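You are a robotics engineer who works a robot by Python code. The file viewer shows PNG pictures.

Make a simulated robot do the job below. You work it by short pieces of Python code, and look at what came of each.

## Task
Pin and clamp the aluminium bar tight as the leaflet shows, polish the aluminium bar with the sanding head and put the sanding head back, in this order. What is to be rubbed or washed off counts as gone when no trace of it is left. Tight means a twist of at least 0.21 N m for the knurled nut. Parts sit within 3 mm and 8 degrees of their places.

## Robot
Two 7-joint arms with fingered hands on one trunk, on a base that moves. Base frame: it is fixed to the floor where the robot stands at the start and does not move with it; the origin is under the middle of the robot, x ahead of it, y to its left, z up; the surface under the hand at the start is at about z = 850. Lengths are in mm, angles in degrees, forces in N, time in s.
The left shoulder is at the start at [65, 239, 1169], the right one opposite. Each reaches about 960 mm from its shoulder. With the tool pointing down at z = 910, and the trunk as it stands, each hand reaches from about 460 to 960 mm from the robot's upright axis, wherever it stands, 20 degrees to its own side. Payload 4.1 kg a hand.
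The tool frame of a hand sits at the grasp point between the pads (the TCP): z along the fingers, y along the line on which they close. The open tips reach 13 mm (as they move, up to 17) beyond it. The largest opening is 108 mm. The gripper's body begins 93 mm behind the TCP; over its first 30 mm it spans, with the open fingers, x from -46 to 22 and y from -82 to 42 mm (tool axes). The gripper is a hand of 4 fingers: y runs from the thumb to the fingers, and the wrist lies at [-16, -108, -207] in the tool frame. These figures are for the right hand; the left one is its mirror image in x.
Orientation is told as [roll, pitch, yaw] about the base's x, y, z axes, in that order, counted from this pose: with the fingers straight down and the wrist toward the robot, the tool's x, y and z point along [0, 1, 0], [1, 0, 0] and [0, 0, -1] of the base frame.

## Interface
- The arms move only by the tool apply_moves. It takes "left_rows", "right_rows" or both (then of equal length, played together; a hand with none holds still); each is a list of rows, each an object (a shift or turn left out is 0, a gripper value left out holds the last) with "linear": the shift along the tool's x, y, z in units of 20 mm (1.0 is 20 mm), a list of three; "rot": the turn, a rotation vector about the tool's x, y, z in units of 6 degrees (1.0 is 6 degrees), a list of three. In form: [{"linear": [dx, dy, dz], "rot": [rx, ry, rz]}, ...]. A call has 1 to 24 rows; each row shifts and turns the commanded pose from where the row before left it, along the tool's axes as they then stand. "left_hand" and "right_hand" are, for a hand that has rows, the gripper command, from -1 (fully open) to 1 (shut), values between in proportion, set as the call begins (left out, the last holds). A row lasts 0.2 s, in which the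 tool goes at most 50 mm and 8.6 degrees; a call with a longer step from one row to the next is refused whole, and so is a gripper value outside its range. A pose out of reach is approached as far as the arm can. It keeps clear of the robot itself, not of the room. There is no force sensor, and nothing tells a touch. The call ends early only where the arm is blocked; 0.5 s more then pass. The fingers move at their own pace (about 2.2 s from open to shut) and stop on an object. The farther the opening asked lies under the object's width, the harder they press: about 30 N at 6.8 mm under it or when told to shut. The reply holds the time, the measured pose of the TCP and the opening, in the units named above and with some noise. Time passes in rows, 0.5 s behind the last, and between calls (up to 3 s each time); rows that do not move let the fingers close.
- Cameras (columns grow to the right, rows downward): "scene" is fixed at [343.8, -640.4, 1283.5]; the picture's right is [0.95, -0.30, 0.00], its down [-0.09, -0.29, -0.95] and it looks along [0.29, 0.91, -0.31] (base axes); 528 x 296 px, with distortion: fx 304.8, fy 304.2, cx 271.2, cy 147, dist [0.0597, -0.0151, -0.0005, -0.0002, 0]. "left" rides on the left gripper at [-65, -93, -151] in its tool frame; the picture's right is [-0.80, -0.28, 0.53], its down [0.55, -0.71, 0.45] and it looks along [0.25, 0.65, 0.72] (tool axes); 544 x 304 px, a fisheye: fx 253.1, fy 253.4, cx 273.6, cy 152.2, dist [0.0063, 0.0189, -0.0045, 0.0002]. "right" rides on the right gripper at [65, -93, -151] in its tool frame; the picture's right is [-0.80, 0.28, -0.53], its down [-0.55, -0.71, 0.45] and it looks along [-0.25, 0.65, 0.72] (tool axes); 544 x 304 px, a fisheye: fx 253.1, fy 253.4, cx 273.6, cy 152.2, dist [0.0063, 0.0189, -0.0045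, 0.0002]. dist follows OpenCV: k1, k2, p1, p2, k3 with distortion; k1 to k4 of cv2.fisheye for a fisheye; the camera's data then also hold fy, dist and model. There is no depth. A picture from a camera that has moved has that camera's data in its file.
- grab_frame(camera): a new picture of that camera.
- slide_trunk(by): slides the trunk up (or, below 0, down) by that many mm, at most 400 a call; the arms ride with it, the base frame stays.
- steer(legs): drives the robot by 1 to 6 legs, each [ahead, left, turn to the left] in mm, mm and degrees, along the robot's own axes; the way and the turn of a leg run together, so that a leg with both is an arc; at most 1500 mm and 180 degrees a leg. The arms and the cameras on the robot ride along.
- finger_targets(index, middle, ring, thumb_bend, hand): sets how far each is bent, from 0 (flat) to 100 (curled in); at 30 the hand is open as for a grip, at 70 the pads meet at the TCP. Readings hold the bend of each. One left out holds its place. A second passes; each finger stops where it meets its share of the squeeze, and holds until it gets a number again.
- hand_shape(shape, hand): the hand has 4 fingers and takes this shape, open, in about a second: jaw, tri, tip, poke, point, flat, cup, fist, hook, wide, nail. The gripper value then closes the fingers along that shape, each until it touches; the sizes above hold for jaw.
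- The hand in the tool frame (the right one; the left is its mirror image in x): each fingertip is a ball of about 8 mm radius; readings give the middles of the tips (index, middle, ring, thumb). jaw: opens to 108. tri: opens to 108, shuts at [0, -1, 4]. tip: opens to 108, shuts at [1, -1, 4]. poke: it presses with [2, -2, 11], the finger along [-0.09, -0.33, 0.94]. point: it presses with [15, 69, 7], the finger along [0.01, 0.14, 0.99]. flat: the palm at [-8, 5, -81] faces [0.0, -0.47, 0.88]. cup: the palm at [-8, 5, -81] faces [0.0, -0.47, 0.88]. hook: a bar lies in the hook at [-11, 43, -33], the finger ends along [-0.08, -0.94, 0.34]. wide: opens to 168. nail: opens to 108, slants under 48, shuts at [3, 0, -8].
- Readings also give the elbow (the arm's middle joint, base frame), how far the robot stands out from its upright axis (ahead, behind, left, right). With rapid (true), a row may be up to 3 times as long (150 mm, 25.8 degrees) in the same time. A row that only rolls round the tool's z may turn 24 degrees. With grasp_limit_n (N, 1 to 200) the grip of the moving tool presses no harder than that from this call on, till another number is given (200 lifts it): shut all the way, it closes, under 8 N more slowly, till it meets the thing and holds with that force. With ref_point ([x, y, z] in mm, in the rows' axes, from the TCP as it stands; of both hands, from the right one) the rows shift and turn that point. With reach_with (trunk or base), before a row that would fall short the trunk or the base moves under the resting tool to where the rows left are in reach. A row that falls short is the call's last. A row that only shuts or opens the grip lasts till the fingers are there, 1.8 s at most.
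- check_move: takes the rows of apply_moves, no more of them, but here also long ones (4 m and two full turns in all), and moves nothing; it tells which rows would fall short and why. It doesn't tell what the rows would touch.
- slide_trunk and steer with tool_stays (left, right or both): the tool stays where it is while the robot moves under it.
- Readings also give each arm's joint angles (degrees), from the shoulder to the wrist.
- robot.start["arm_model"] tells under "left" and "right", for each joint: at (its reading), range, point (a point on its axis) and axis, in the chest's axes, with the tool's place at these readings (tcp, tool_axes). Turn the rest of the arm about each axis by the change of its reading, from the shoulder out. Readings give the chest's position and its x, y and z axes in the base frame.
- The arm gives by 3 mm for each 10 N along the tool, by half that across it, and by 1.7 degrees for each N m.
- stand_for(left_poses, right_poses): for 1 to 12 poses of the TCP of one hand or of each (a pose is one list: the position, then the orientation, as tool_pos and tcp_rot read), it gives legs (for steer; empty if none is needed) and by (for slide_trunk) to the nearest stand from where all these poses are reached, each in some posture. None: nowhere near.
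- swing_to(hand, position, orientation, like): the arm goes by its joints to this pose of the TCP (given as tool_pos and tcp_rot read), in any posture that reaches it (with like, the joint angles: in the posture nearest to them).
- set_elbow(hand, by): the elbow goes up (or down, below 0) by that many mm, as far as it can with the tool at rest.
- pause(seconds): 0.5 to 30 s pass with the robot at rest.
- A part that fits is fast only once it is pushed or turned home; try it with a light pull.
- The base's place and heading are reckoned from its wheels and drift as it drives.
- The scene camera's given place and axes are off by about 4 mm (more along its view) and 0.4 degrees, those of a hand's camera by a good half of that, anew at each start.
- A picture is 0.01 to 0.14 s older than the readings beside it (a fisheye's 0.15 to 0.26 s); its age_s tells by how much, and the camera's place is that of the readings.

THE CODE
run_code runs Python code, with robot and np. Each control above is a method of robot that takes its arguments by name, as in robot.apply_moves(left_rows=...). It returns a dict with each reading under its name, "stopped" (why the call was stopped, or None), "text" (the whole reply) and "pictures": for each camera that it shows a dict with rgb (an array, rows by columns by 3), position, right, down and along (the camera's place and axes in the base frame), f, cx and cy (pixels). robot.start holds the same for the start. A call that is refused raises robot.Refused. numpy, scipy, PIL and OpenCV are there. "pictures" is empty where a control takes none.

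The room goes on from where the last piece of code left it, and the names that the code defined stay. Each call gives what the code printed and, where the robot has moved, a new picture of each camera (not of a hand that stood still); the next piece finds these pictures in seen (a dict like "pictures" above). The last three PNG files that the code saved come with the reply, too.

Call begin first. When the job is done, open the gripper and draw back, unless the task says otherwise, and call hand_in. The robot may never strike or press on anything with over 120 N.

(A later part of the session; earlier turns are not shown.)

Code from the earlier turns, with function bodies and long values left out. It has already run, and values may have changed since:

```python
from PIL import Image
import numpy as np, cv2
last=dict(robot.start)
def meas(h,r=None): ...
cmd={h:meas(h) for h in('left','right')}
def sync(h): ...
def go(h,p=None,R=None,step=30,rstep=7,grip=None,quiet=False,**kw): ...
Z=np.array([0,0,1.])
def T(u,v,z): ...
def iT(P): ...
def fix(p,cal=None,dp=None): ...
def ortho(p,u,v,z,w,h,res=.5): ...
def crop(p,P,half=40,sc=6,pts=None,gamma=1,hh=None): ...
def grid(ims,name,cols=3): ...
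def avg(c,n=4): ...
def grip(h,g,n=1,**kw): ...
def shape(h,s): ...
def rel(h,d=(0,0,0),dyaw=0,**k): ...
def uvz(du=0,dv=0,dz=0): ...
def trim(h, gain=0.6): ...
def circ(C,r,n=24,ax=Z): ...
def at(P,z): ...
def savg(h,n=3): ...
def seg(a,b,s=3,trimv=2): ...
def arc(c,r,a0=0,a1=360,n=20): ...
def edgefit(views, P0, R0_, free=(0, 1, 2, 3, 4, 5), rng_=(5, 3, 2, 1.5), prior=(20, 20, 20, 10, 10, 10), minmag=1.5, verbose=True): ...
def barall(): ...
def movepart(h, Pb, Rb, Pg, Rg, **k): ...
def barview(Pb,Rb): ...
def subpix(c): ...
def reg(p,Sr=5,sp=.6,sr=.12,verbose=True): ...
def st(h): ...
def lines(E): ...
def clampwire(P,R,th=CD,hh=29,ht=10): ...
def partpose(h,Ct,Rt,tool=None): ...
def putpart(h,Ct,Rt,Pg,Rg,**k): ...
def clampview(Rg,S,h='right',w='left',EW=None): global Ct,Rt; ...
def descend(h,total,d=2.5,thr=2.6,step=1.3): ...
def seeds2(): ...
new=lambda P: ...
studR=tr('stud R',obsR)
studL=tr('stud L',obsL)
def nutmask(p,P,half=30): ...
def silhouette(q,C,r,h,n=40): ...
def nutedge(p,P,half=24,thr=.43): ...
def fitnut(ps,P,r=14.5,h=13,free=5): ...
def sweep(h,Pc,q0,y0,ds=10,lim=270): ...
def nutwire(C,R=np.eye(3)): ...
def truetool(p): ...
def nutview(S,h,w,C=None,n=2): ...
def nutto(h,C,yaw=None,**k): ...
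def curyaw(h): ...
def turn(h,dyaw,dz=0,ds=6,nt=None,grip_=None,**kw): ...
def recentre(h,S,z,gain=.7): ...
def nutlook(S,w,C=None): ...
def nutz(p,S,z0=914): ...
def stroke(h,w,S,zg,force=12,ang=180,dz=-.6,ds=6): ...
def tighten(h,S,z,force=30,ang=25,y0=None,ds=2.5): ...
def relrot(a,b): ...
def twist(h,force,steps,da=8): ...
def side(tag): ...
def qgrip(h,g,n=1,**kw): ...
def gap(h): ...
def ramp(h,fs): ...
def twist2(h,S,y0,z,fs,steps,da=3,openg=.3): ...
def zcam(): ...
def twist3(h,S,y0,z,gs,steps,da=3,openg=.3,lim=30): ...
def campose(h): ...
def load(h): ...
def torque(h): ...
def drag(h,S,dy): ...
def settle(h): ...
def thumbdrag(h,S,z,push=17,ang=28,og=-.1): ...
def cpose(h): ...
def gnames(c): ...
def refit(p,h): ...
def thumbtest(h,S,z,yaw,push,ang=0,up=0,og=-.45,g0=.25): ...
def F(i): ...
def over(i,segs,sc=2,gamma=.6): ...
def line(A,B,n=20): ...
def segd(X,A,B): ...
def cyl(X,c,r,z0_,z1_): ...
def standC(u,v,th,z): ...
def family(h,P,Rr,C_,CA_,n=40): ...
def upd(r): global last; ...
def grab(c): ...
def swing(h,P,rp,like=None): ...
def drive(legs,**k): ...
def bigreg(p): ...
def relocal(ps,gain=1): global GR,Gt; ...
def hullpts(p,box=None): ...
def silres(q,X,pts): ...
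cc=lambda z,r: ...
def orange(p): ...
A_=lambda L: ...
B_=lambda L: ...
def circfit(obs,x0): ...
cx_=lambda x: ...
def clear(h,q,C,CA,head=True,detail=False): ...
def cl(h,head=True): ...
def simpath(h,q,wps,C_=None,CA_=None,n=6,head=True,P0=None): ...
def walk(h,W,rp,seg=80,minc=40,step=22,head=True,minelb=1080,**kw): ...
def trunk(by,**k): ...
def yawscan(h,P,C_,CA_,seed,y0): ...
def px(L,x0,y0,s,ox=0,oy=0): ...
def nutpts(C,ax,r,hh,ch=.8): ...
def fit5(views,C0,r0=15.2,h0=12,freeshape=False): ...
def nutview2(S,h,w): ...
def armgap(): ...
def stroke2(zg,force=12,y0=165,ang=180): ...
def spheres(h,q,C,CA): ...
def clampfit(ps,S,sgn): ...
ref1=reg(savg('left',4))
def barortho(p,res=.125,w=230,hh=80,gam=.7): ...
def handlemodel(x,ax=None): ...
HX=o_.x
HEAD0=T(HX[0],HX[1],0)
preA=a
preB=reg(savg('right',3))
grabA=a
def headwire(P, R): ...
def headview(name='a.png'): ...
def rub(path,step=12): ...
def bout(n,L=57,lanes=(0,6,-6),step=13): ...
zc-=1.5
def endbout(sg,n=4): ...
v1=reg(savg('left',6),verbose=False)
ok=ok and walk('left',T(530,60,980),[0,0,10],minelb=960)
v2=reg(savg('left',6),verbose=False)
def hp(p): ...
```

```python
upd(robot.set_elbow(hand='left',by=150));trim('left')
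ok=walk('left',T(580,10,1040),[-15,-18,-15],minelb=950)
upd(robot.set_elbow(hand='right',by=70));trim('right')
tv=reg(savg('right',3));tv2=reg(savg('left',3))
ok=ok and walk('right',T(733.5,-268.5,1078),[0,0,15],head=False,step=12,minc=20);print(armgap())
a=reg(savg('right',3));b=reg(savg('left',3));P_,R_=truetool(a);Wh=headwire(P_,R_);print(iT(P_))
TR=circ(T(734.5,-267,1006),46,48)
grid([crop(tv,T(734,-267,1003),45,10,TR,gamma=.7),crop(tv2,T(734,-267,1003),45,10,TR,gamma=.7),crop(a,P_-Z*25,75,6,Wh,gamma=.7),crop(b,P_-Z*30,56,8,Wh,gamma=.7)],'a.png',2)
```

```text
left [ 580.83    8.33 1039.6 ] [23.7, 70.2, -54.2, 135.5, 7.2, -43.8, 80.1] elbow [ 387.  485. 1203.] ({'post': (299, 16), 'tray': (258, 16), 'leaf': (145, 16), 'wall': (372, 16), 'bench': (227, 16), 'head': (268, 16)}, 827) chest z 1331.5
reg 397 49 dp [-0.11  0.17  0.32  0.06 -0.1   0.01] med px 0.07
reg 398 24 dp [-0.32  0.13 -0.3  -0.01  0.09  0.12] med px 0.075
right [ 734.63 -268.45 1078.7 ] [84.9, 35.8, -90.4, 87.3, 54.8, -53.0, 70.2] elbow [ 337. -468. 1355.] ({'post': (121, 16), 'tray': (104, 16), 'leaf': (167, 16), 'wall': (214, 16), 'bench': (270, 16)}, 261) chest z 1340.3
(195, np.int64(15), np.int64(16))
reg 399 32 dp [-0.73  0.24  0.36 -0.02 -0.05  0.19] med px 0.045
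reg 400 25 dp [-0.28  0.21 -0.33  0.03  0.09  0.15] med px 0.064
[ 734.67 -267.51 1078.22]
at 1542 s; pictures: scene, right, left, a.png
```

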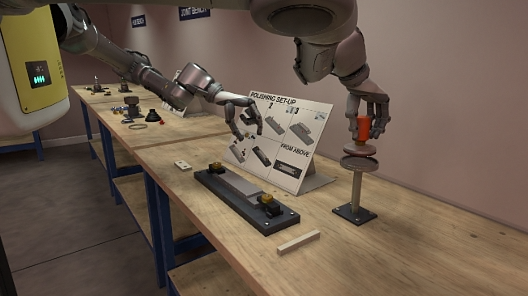

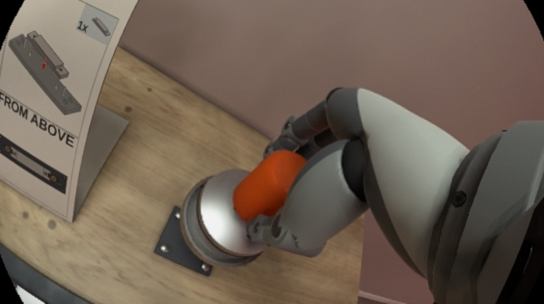

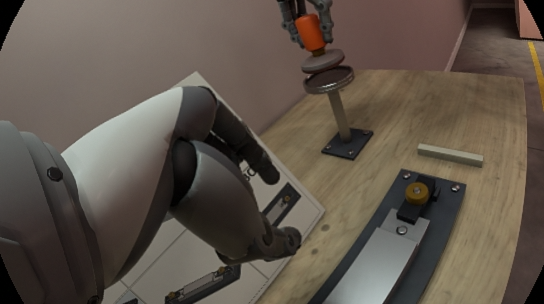

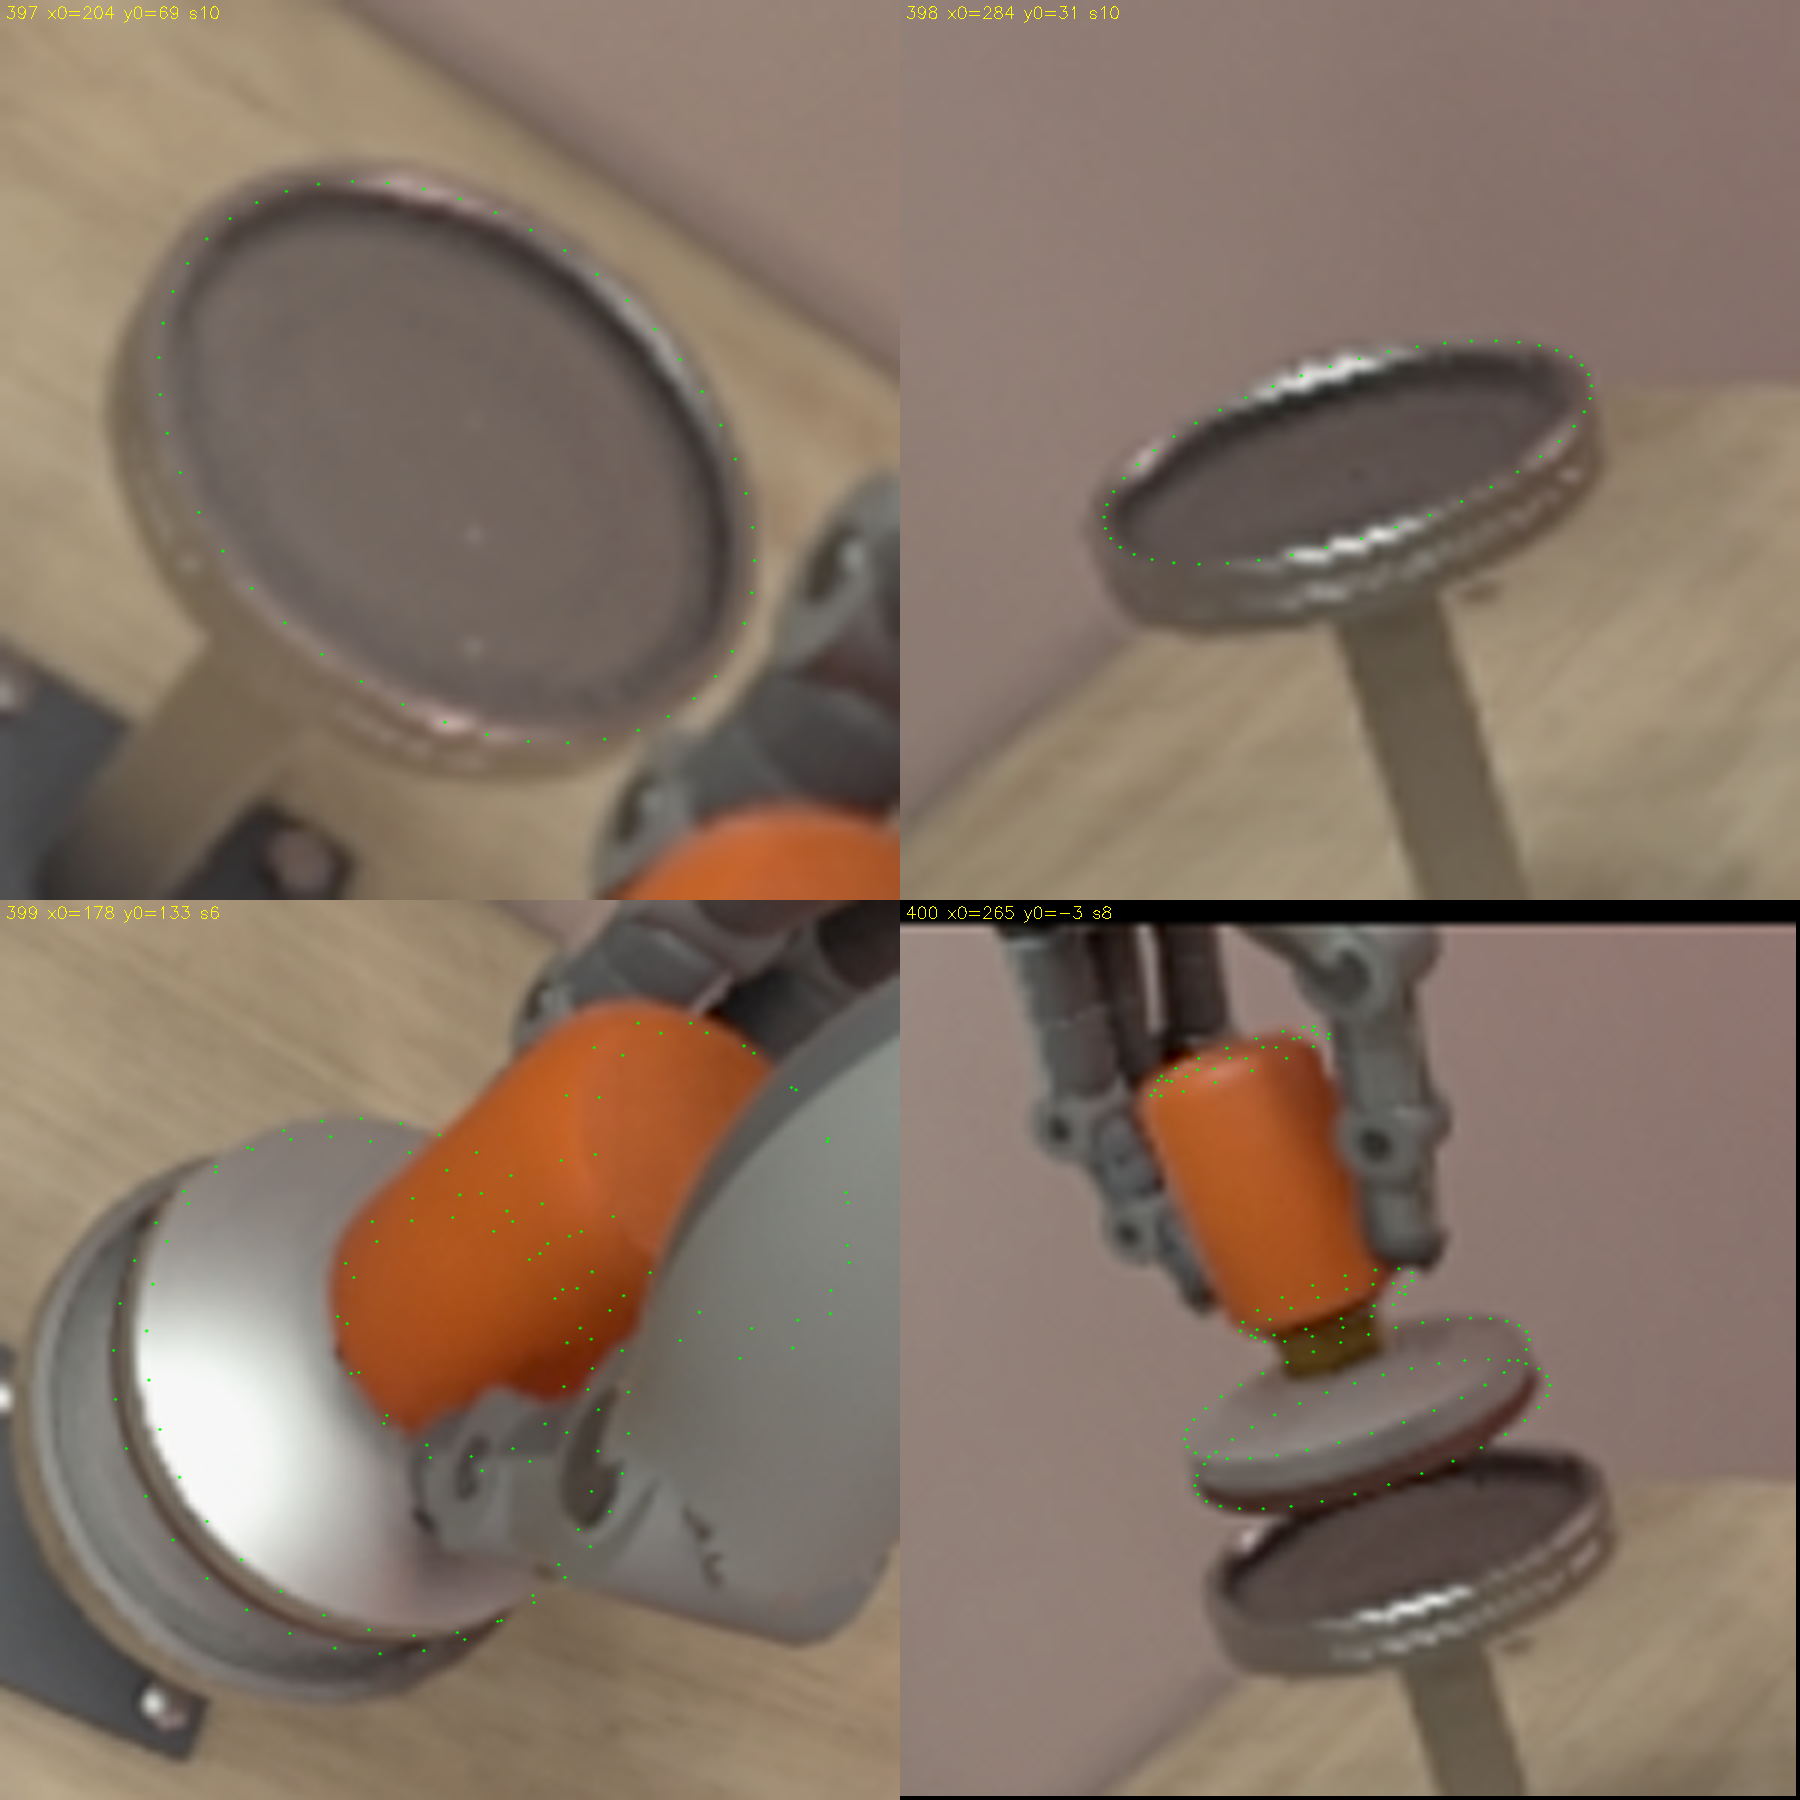

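```python
cmd['right']=(P_,R_);go('right',T(733.4,-268.8,1058),[0,0,14.7],step=5)
cmd['right']=cpose('right');print(iT(cmd['right'][0]));go('right',T(733.4,-268.8,1053),[0,0,14.7],step=2.5)
descend('right',10,d=1.5,thr=1.9)
a=reg(savg('right',3));b=reg(savg('left',3));P_,R_=truetool(a);print(iT(P_))
W=np.r_[handlemodel(HX)[::3],circ(at(HEAD0,1012),39.5,36)]
grid([crop(grabA,T(734,-266,1020),75,6,W,gamma=.7),crop(a,T(734,-266,1020),75,6,W,gamma=.7),crop(b,T(734,-266,1035),56,8,W,gamma=.7)],'a.png',2)
```

```text
right t 1543.9 at [ 781.44  -22.15 1058.4 ] rpy [ 0.1   0.   14.73] err [ 0.58 -2.68  0.4 ] [0.1  0.03 0.03] w 26.7
[ 733.7 -269.5 1058.7]
right t 1546.3 at [ 779.33  -19.87 1053.3 ] rpy [-0.1   0.1  14.23] err [-1.53 -0.4   0.3 ] [-0.12  0.07 -0.47] w 26.6
  z 1052.8 err [-0.92 -1.99  1.3 ] w 26.6
  z 1050.2 err [-1.33 -0.09  0.2 ] w 26.6
  z 1049.1 err [-0.22 -1.99  0.6 ] w 26.6
  z 1048.0 err [-2.03 -0.7   1.  ] w 26.6
  z 1047.4 err [-0.43 -1.29  1.9 ] w 26.6
resist
reg 402 29 dp [-0.41  0.73  0.21 -0.   -0.09  0.15] med px 0.042
reg 403 25 dp [-0.24  0.13 -0.26  0.    0.1   0.15] med px 0.065
[ 732.74 -268.53 1047.96]
at 1552 s; pictures: scene, right, a.png
```

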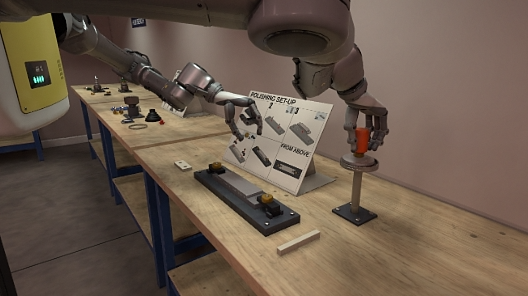

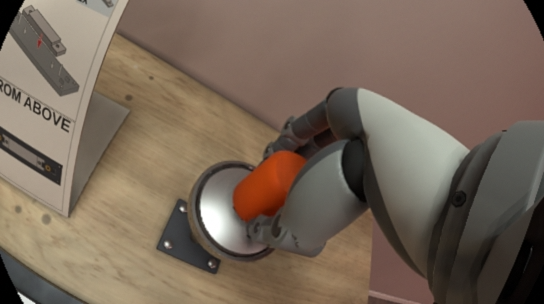

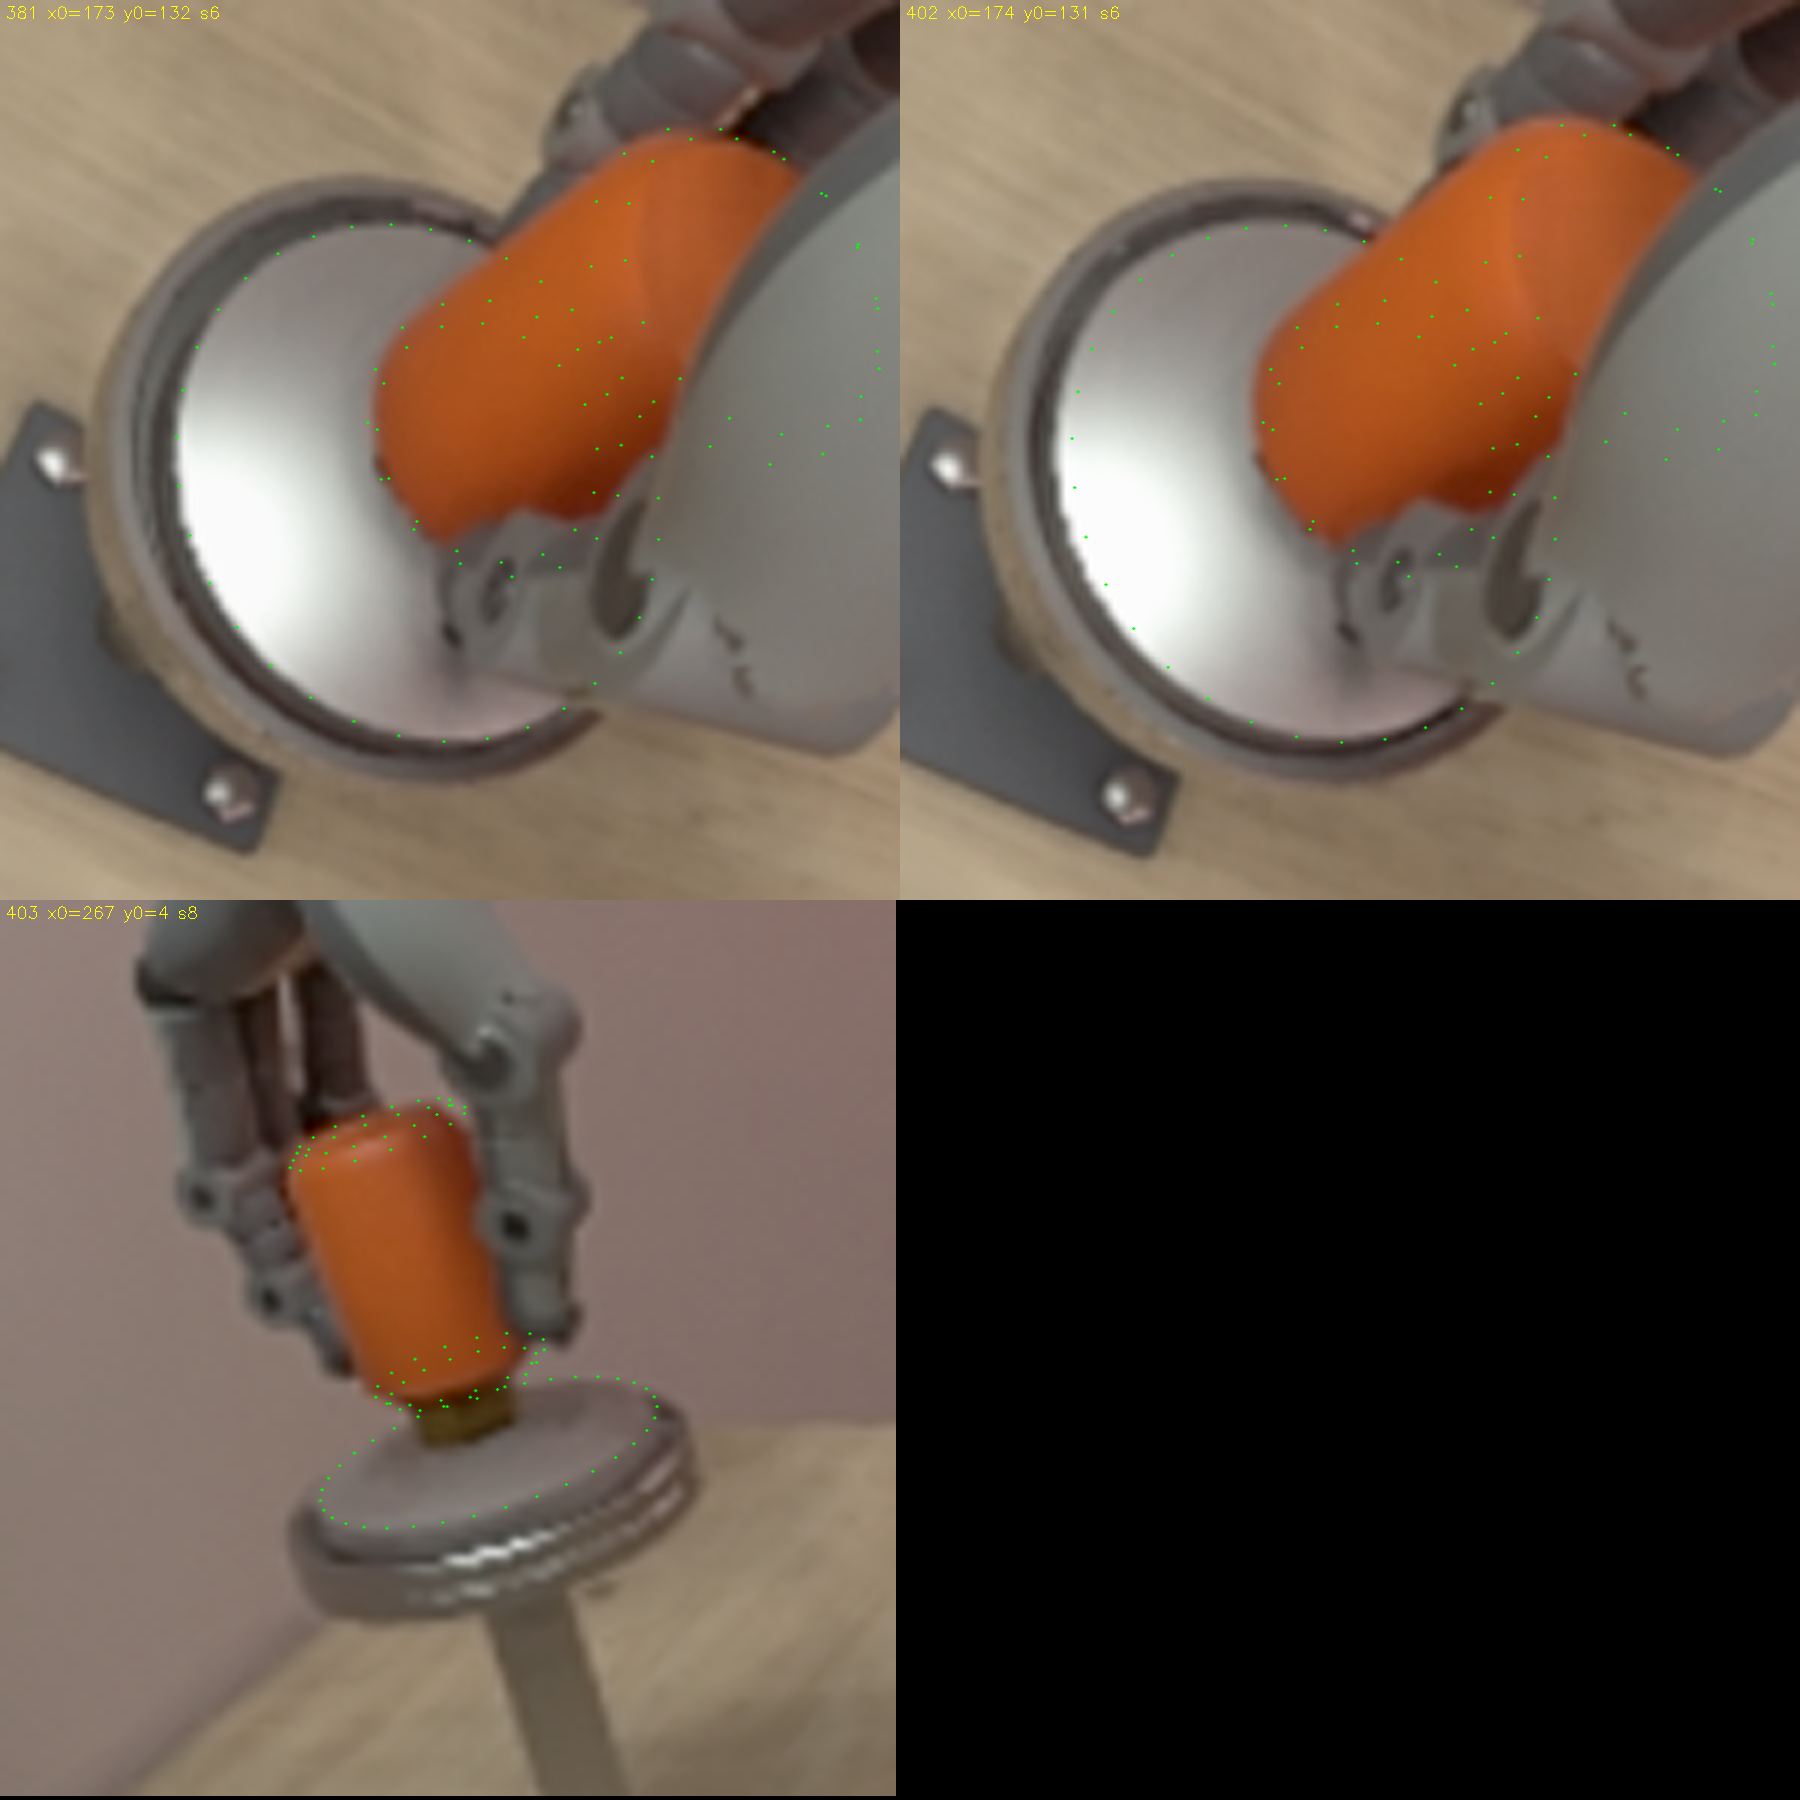

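```python
rel('right',(0,0,3),step=1.5,quiet=True);rel('right',uvz(.4,-1.9,0),step=1,quiet=True);rel('right',(0,0,-2.8),step=1)
a=reg(savg('right',3));b=reg(savg('left',3));P_,R_=truetool(a);print(iT(P_))
grid([crop(preB,T(734,-266,1020),75,6,W,gamma=.7),crop(a,T(734,-266,1020),75,6,W,gamma=.7)],'a.png',2)
```

```text
right t 1554.7 at [ 780.34  -22.16 1047.  ] rpy [ 0.    0.   14.23] err [-1.51 -1.02  1.3 ] [ 0.    0.   -0.47] w 26.6
reg 404 29 dp [-0.23  0.32  0.88  0.01 -0.    0.12] med px 0.048
reg 405 25 dp [-0.31  0.14 -0.26 -0.    0.08  0.14] med px 0.066
[ 732.35 -270.7  1047.84]
at 1556 s; pictures: scene, a.png
```

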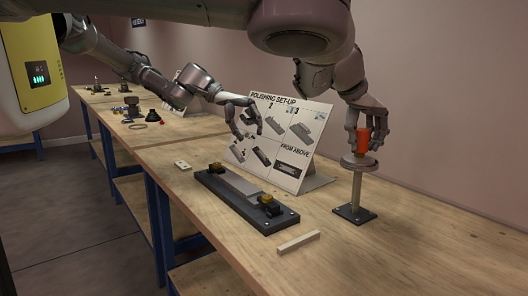

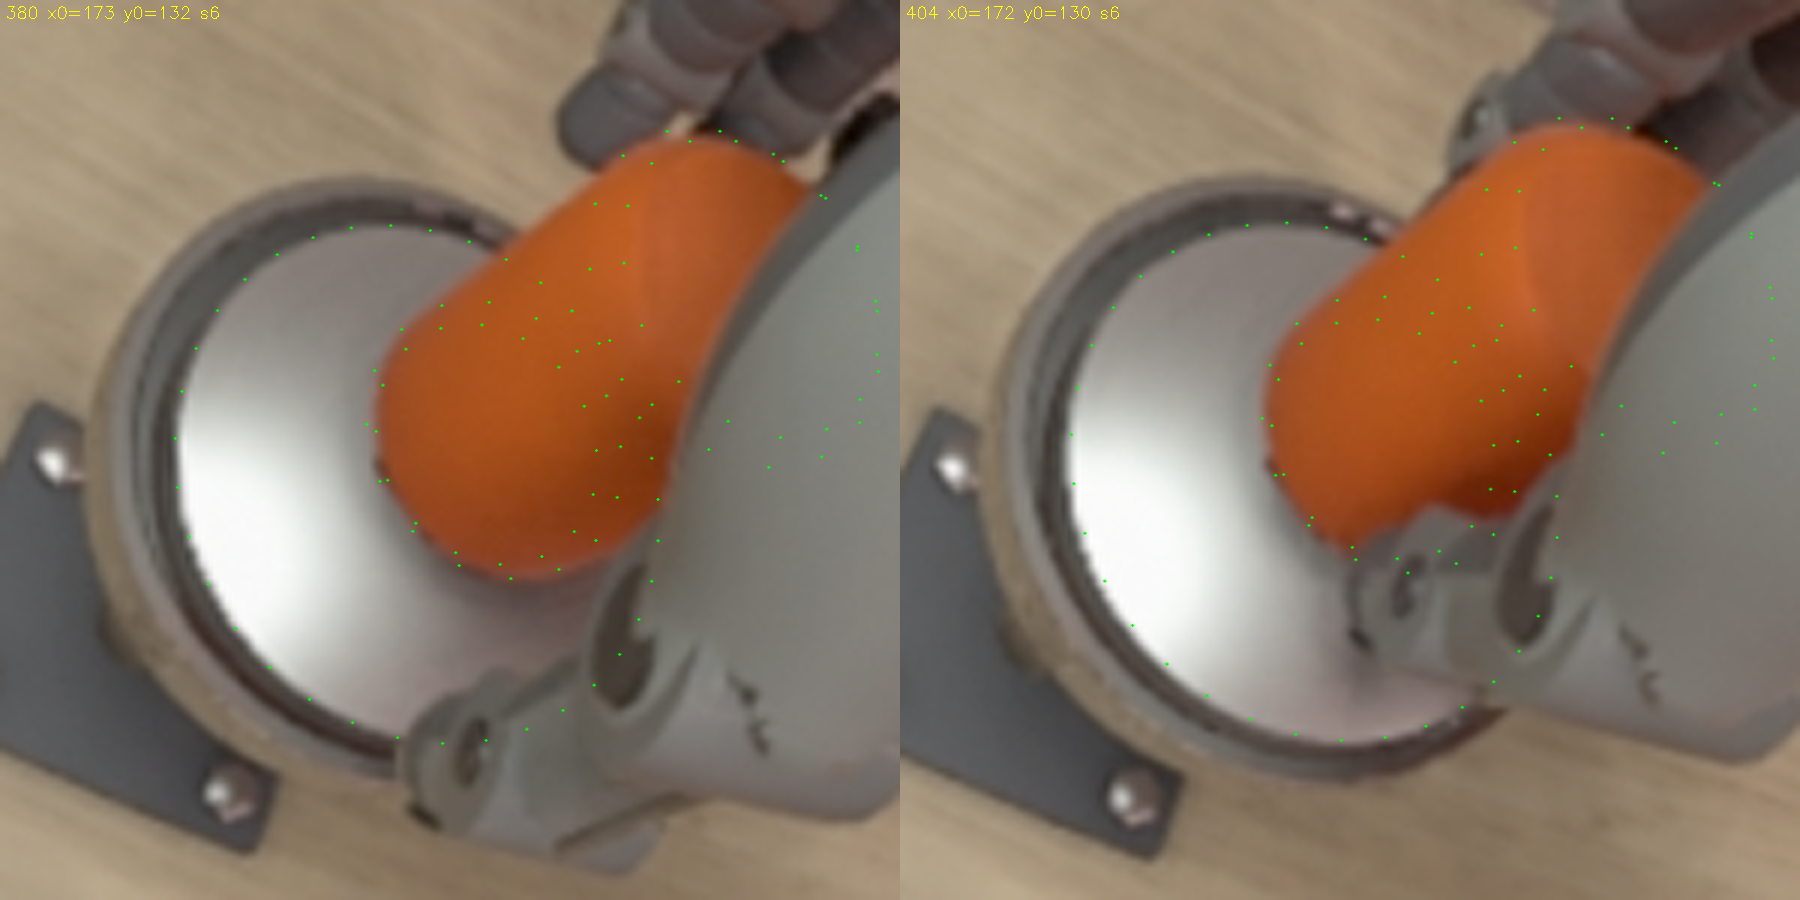

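```python
grip('right',.1);grip('right',-.5)
cmd['right']=cpose('right');go('right',at(HEAD0,1050),[0,0,15],step=3,quiet=True)
go('right',at(HEAD0,1135),[0,0,15],step=10)
a=reg(savg('right',3));b=reg(savg('left',3))
grid([crop(preA,T(734,-266,1040),56,7,W,gamma=.7),crop(a,T(734,-266,1040),56,7,W,gamma=.7),crop(b,T(734,-266,1040),49,8,W,gamma=.7)],'a.png',2)
```

```text
right g 0.1 w 49.0 bend [51.0, 52.0, 52.0, 52.0] tips [[9.1, 32.2, 3.7], [-10.3, 32.2, 5.0], [-27.3, 33.1, -0.1], [-2.9, -33.0, 3.1]] pos [779.65, -22.96, 1047.0]
right g -0.5 w 81.9 bend [40.0, 40.0, 40.0, 40.0] tips [[8.8, 48.8, 4.3], [-10.6, 47.9, 5.2], [-28.9, 48.0, 0.0], [-4.9, -47.8, 3.8]] pos [779.75, -23.06, 1047.1]
right t 1561.8 at [ 780.73  -19.16 1134.9 ] rpy [-0.1   0.   14.83] err [ 0.12 -1.72 -0.1 ] [-0.1  -0.03 -0.17] w 82.3
reg 407 40 dp [-0.22  0.58 -0.22 -0.01 -0.04  0.01] med px 0.055
reg 408 25 dp [-0.26  0.15 -0.31 -0.    0.09  0.14] med px 0.064
at 1563 s; pictures: scene, right, a.png
```

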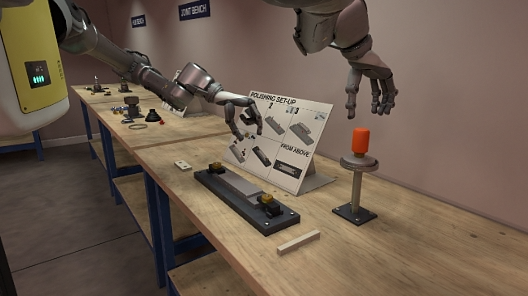

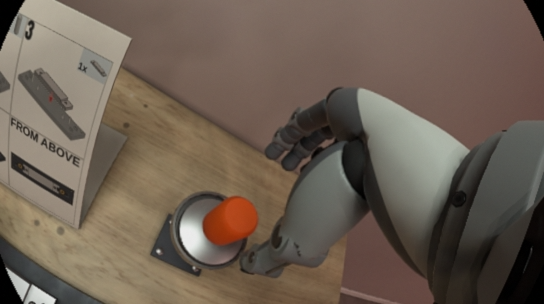

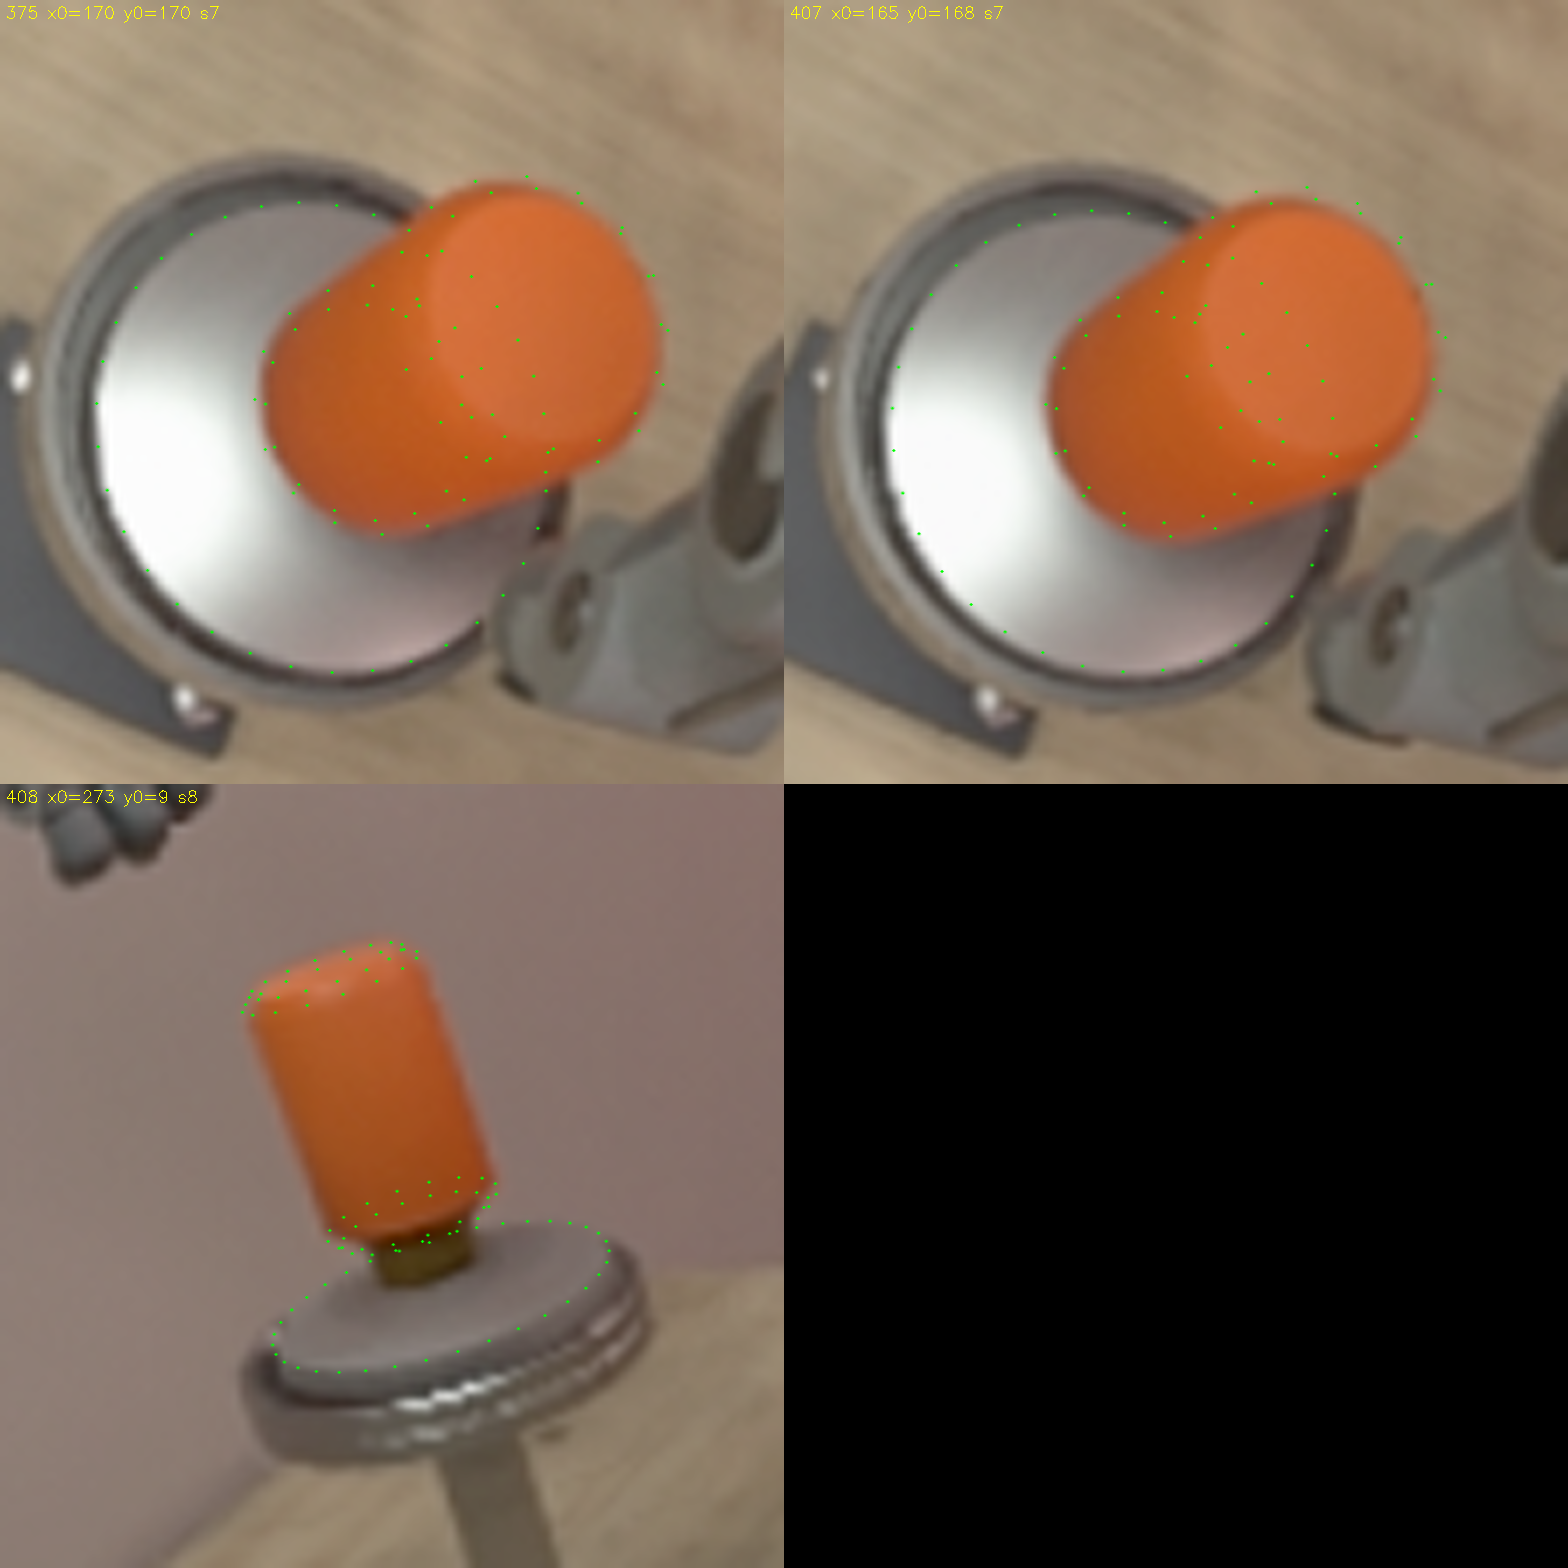

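```python
trim('right');ok=walk('right',T(560,-270,1150),[0,0,10],grip=-1)
sync('left');ok=walk('left',T(560,170,1040),[0,0,10],minelb=950)
f1=reg(savg('left',4),verbose=False)
ok=walk('left',T(560,330,1120),[0,0,10],minelb=950);shape('left','jaw');qgrip('left',-1)
ok=walk('right',T(500,-170,1130),[0,0,15])
f2=reg(savg('right',4),verbose=False)
ok=walk('right',T(470,-330,1170),[0,0,5])
print('nut tops',nutz(ref1,studR),nutz(f1,studR),nutz(f2,studL),nutz(f2,studR))
grid([barortho(ref1,.2,380,110),barortho(f1,.2,380,110),barortho(f2,.2,380,110)],'a.png',1)
s=avg('scene',3);s0=robot.start['pictures']['scene']['rgb']
Image.fromarray(np.vstack([cv2.resize(x[60:296,130:470],None,fx=3,fy=3,interpolation=cv2.INTER_CUBIC) for x in (s0,s['rgb'])])).save('b.png')
print(last['left_gripper_width'],last['right_gripper_width'])
```

```text
right [ 560.14 -270.36 1149.5 ] [83.9, 54.7, -83.4, 127.2, 50.2, -73.4, 88.4] elbow [ 257. -553. 1392.] ({'post': (232, 16), 'tray': (199, 16), 'leaf': (286, 16), 'wall': (387, 16), 'bench': (340, 16), 'head': (152, 16)}, 157) chest z 1339.2
left [ 559.74  168.85 1041.5 ] [98.8, 88.7, -145.0, 144.4, 7.3, -56.0, 120.5] elbow [ 418.  465. 1458.] ({'post': (429, 16), 'tray': (388, 16), 'leaf': (151, 16), 'wall': (386, 16), 'bench': (231, 16), 'head': (402, 16)}, 837) chest z 1334.4
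SKIP left hand would fall short: row 2, 4, 8 (row 2: joint 3, 4 at its end (1 is at the shoulder); short by 23.0 mm and 0.0 degrees; another posture of the arm reaches the last pose; with reach_with the robot looks for a place from which the rows are in reach)
left fingertips at the last pose, as now bent (base frame): [[454.0, 493.0, 1115.0], [422.0, 497.0, 1171.0], [415.0, 514.0, 1180.0], [399.0, 486.0, 1118.0]]
left jaw w 100.9 [[-6.2, 59.9, 3.3], [9.2, 53.6, 4.5], [28.3, 55.8, 1.0], [7.1, -60.1, 2.2]]
right [ 500.49 -170.46 1130.3 ] [84.1, 44.7, -84.7, 136.9, 45.4, -83.7, 99.6] elbow [ 305. -510. 1368.] ({'post': (265, 16), 'tray': (227, 16), 'leaf': (280, 16), 'wall': (447, 16), 'bench': (322, 16), 'head': (200, 16)}, 207) chest z 1336.6
right [ 471.03 -331.81 1169.3 ] [82.3, 70.5, -81.9, 142.5, 51.3, -75.8, 92.0] elbow [ 168. -603. 1409.] ({'post': (310, 16), 'tray': (272, 16), 'leaf': (394, 16), 'wall': (478, 16), 'bench': (359, 16), 'head': (243, 16)}, 96) chest z 1335.7
nut tops 911.63 912.42 912.47 911.39
104.1 103.8
at 1579 s; pictures: scene, right, left, a.png, b.png
```

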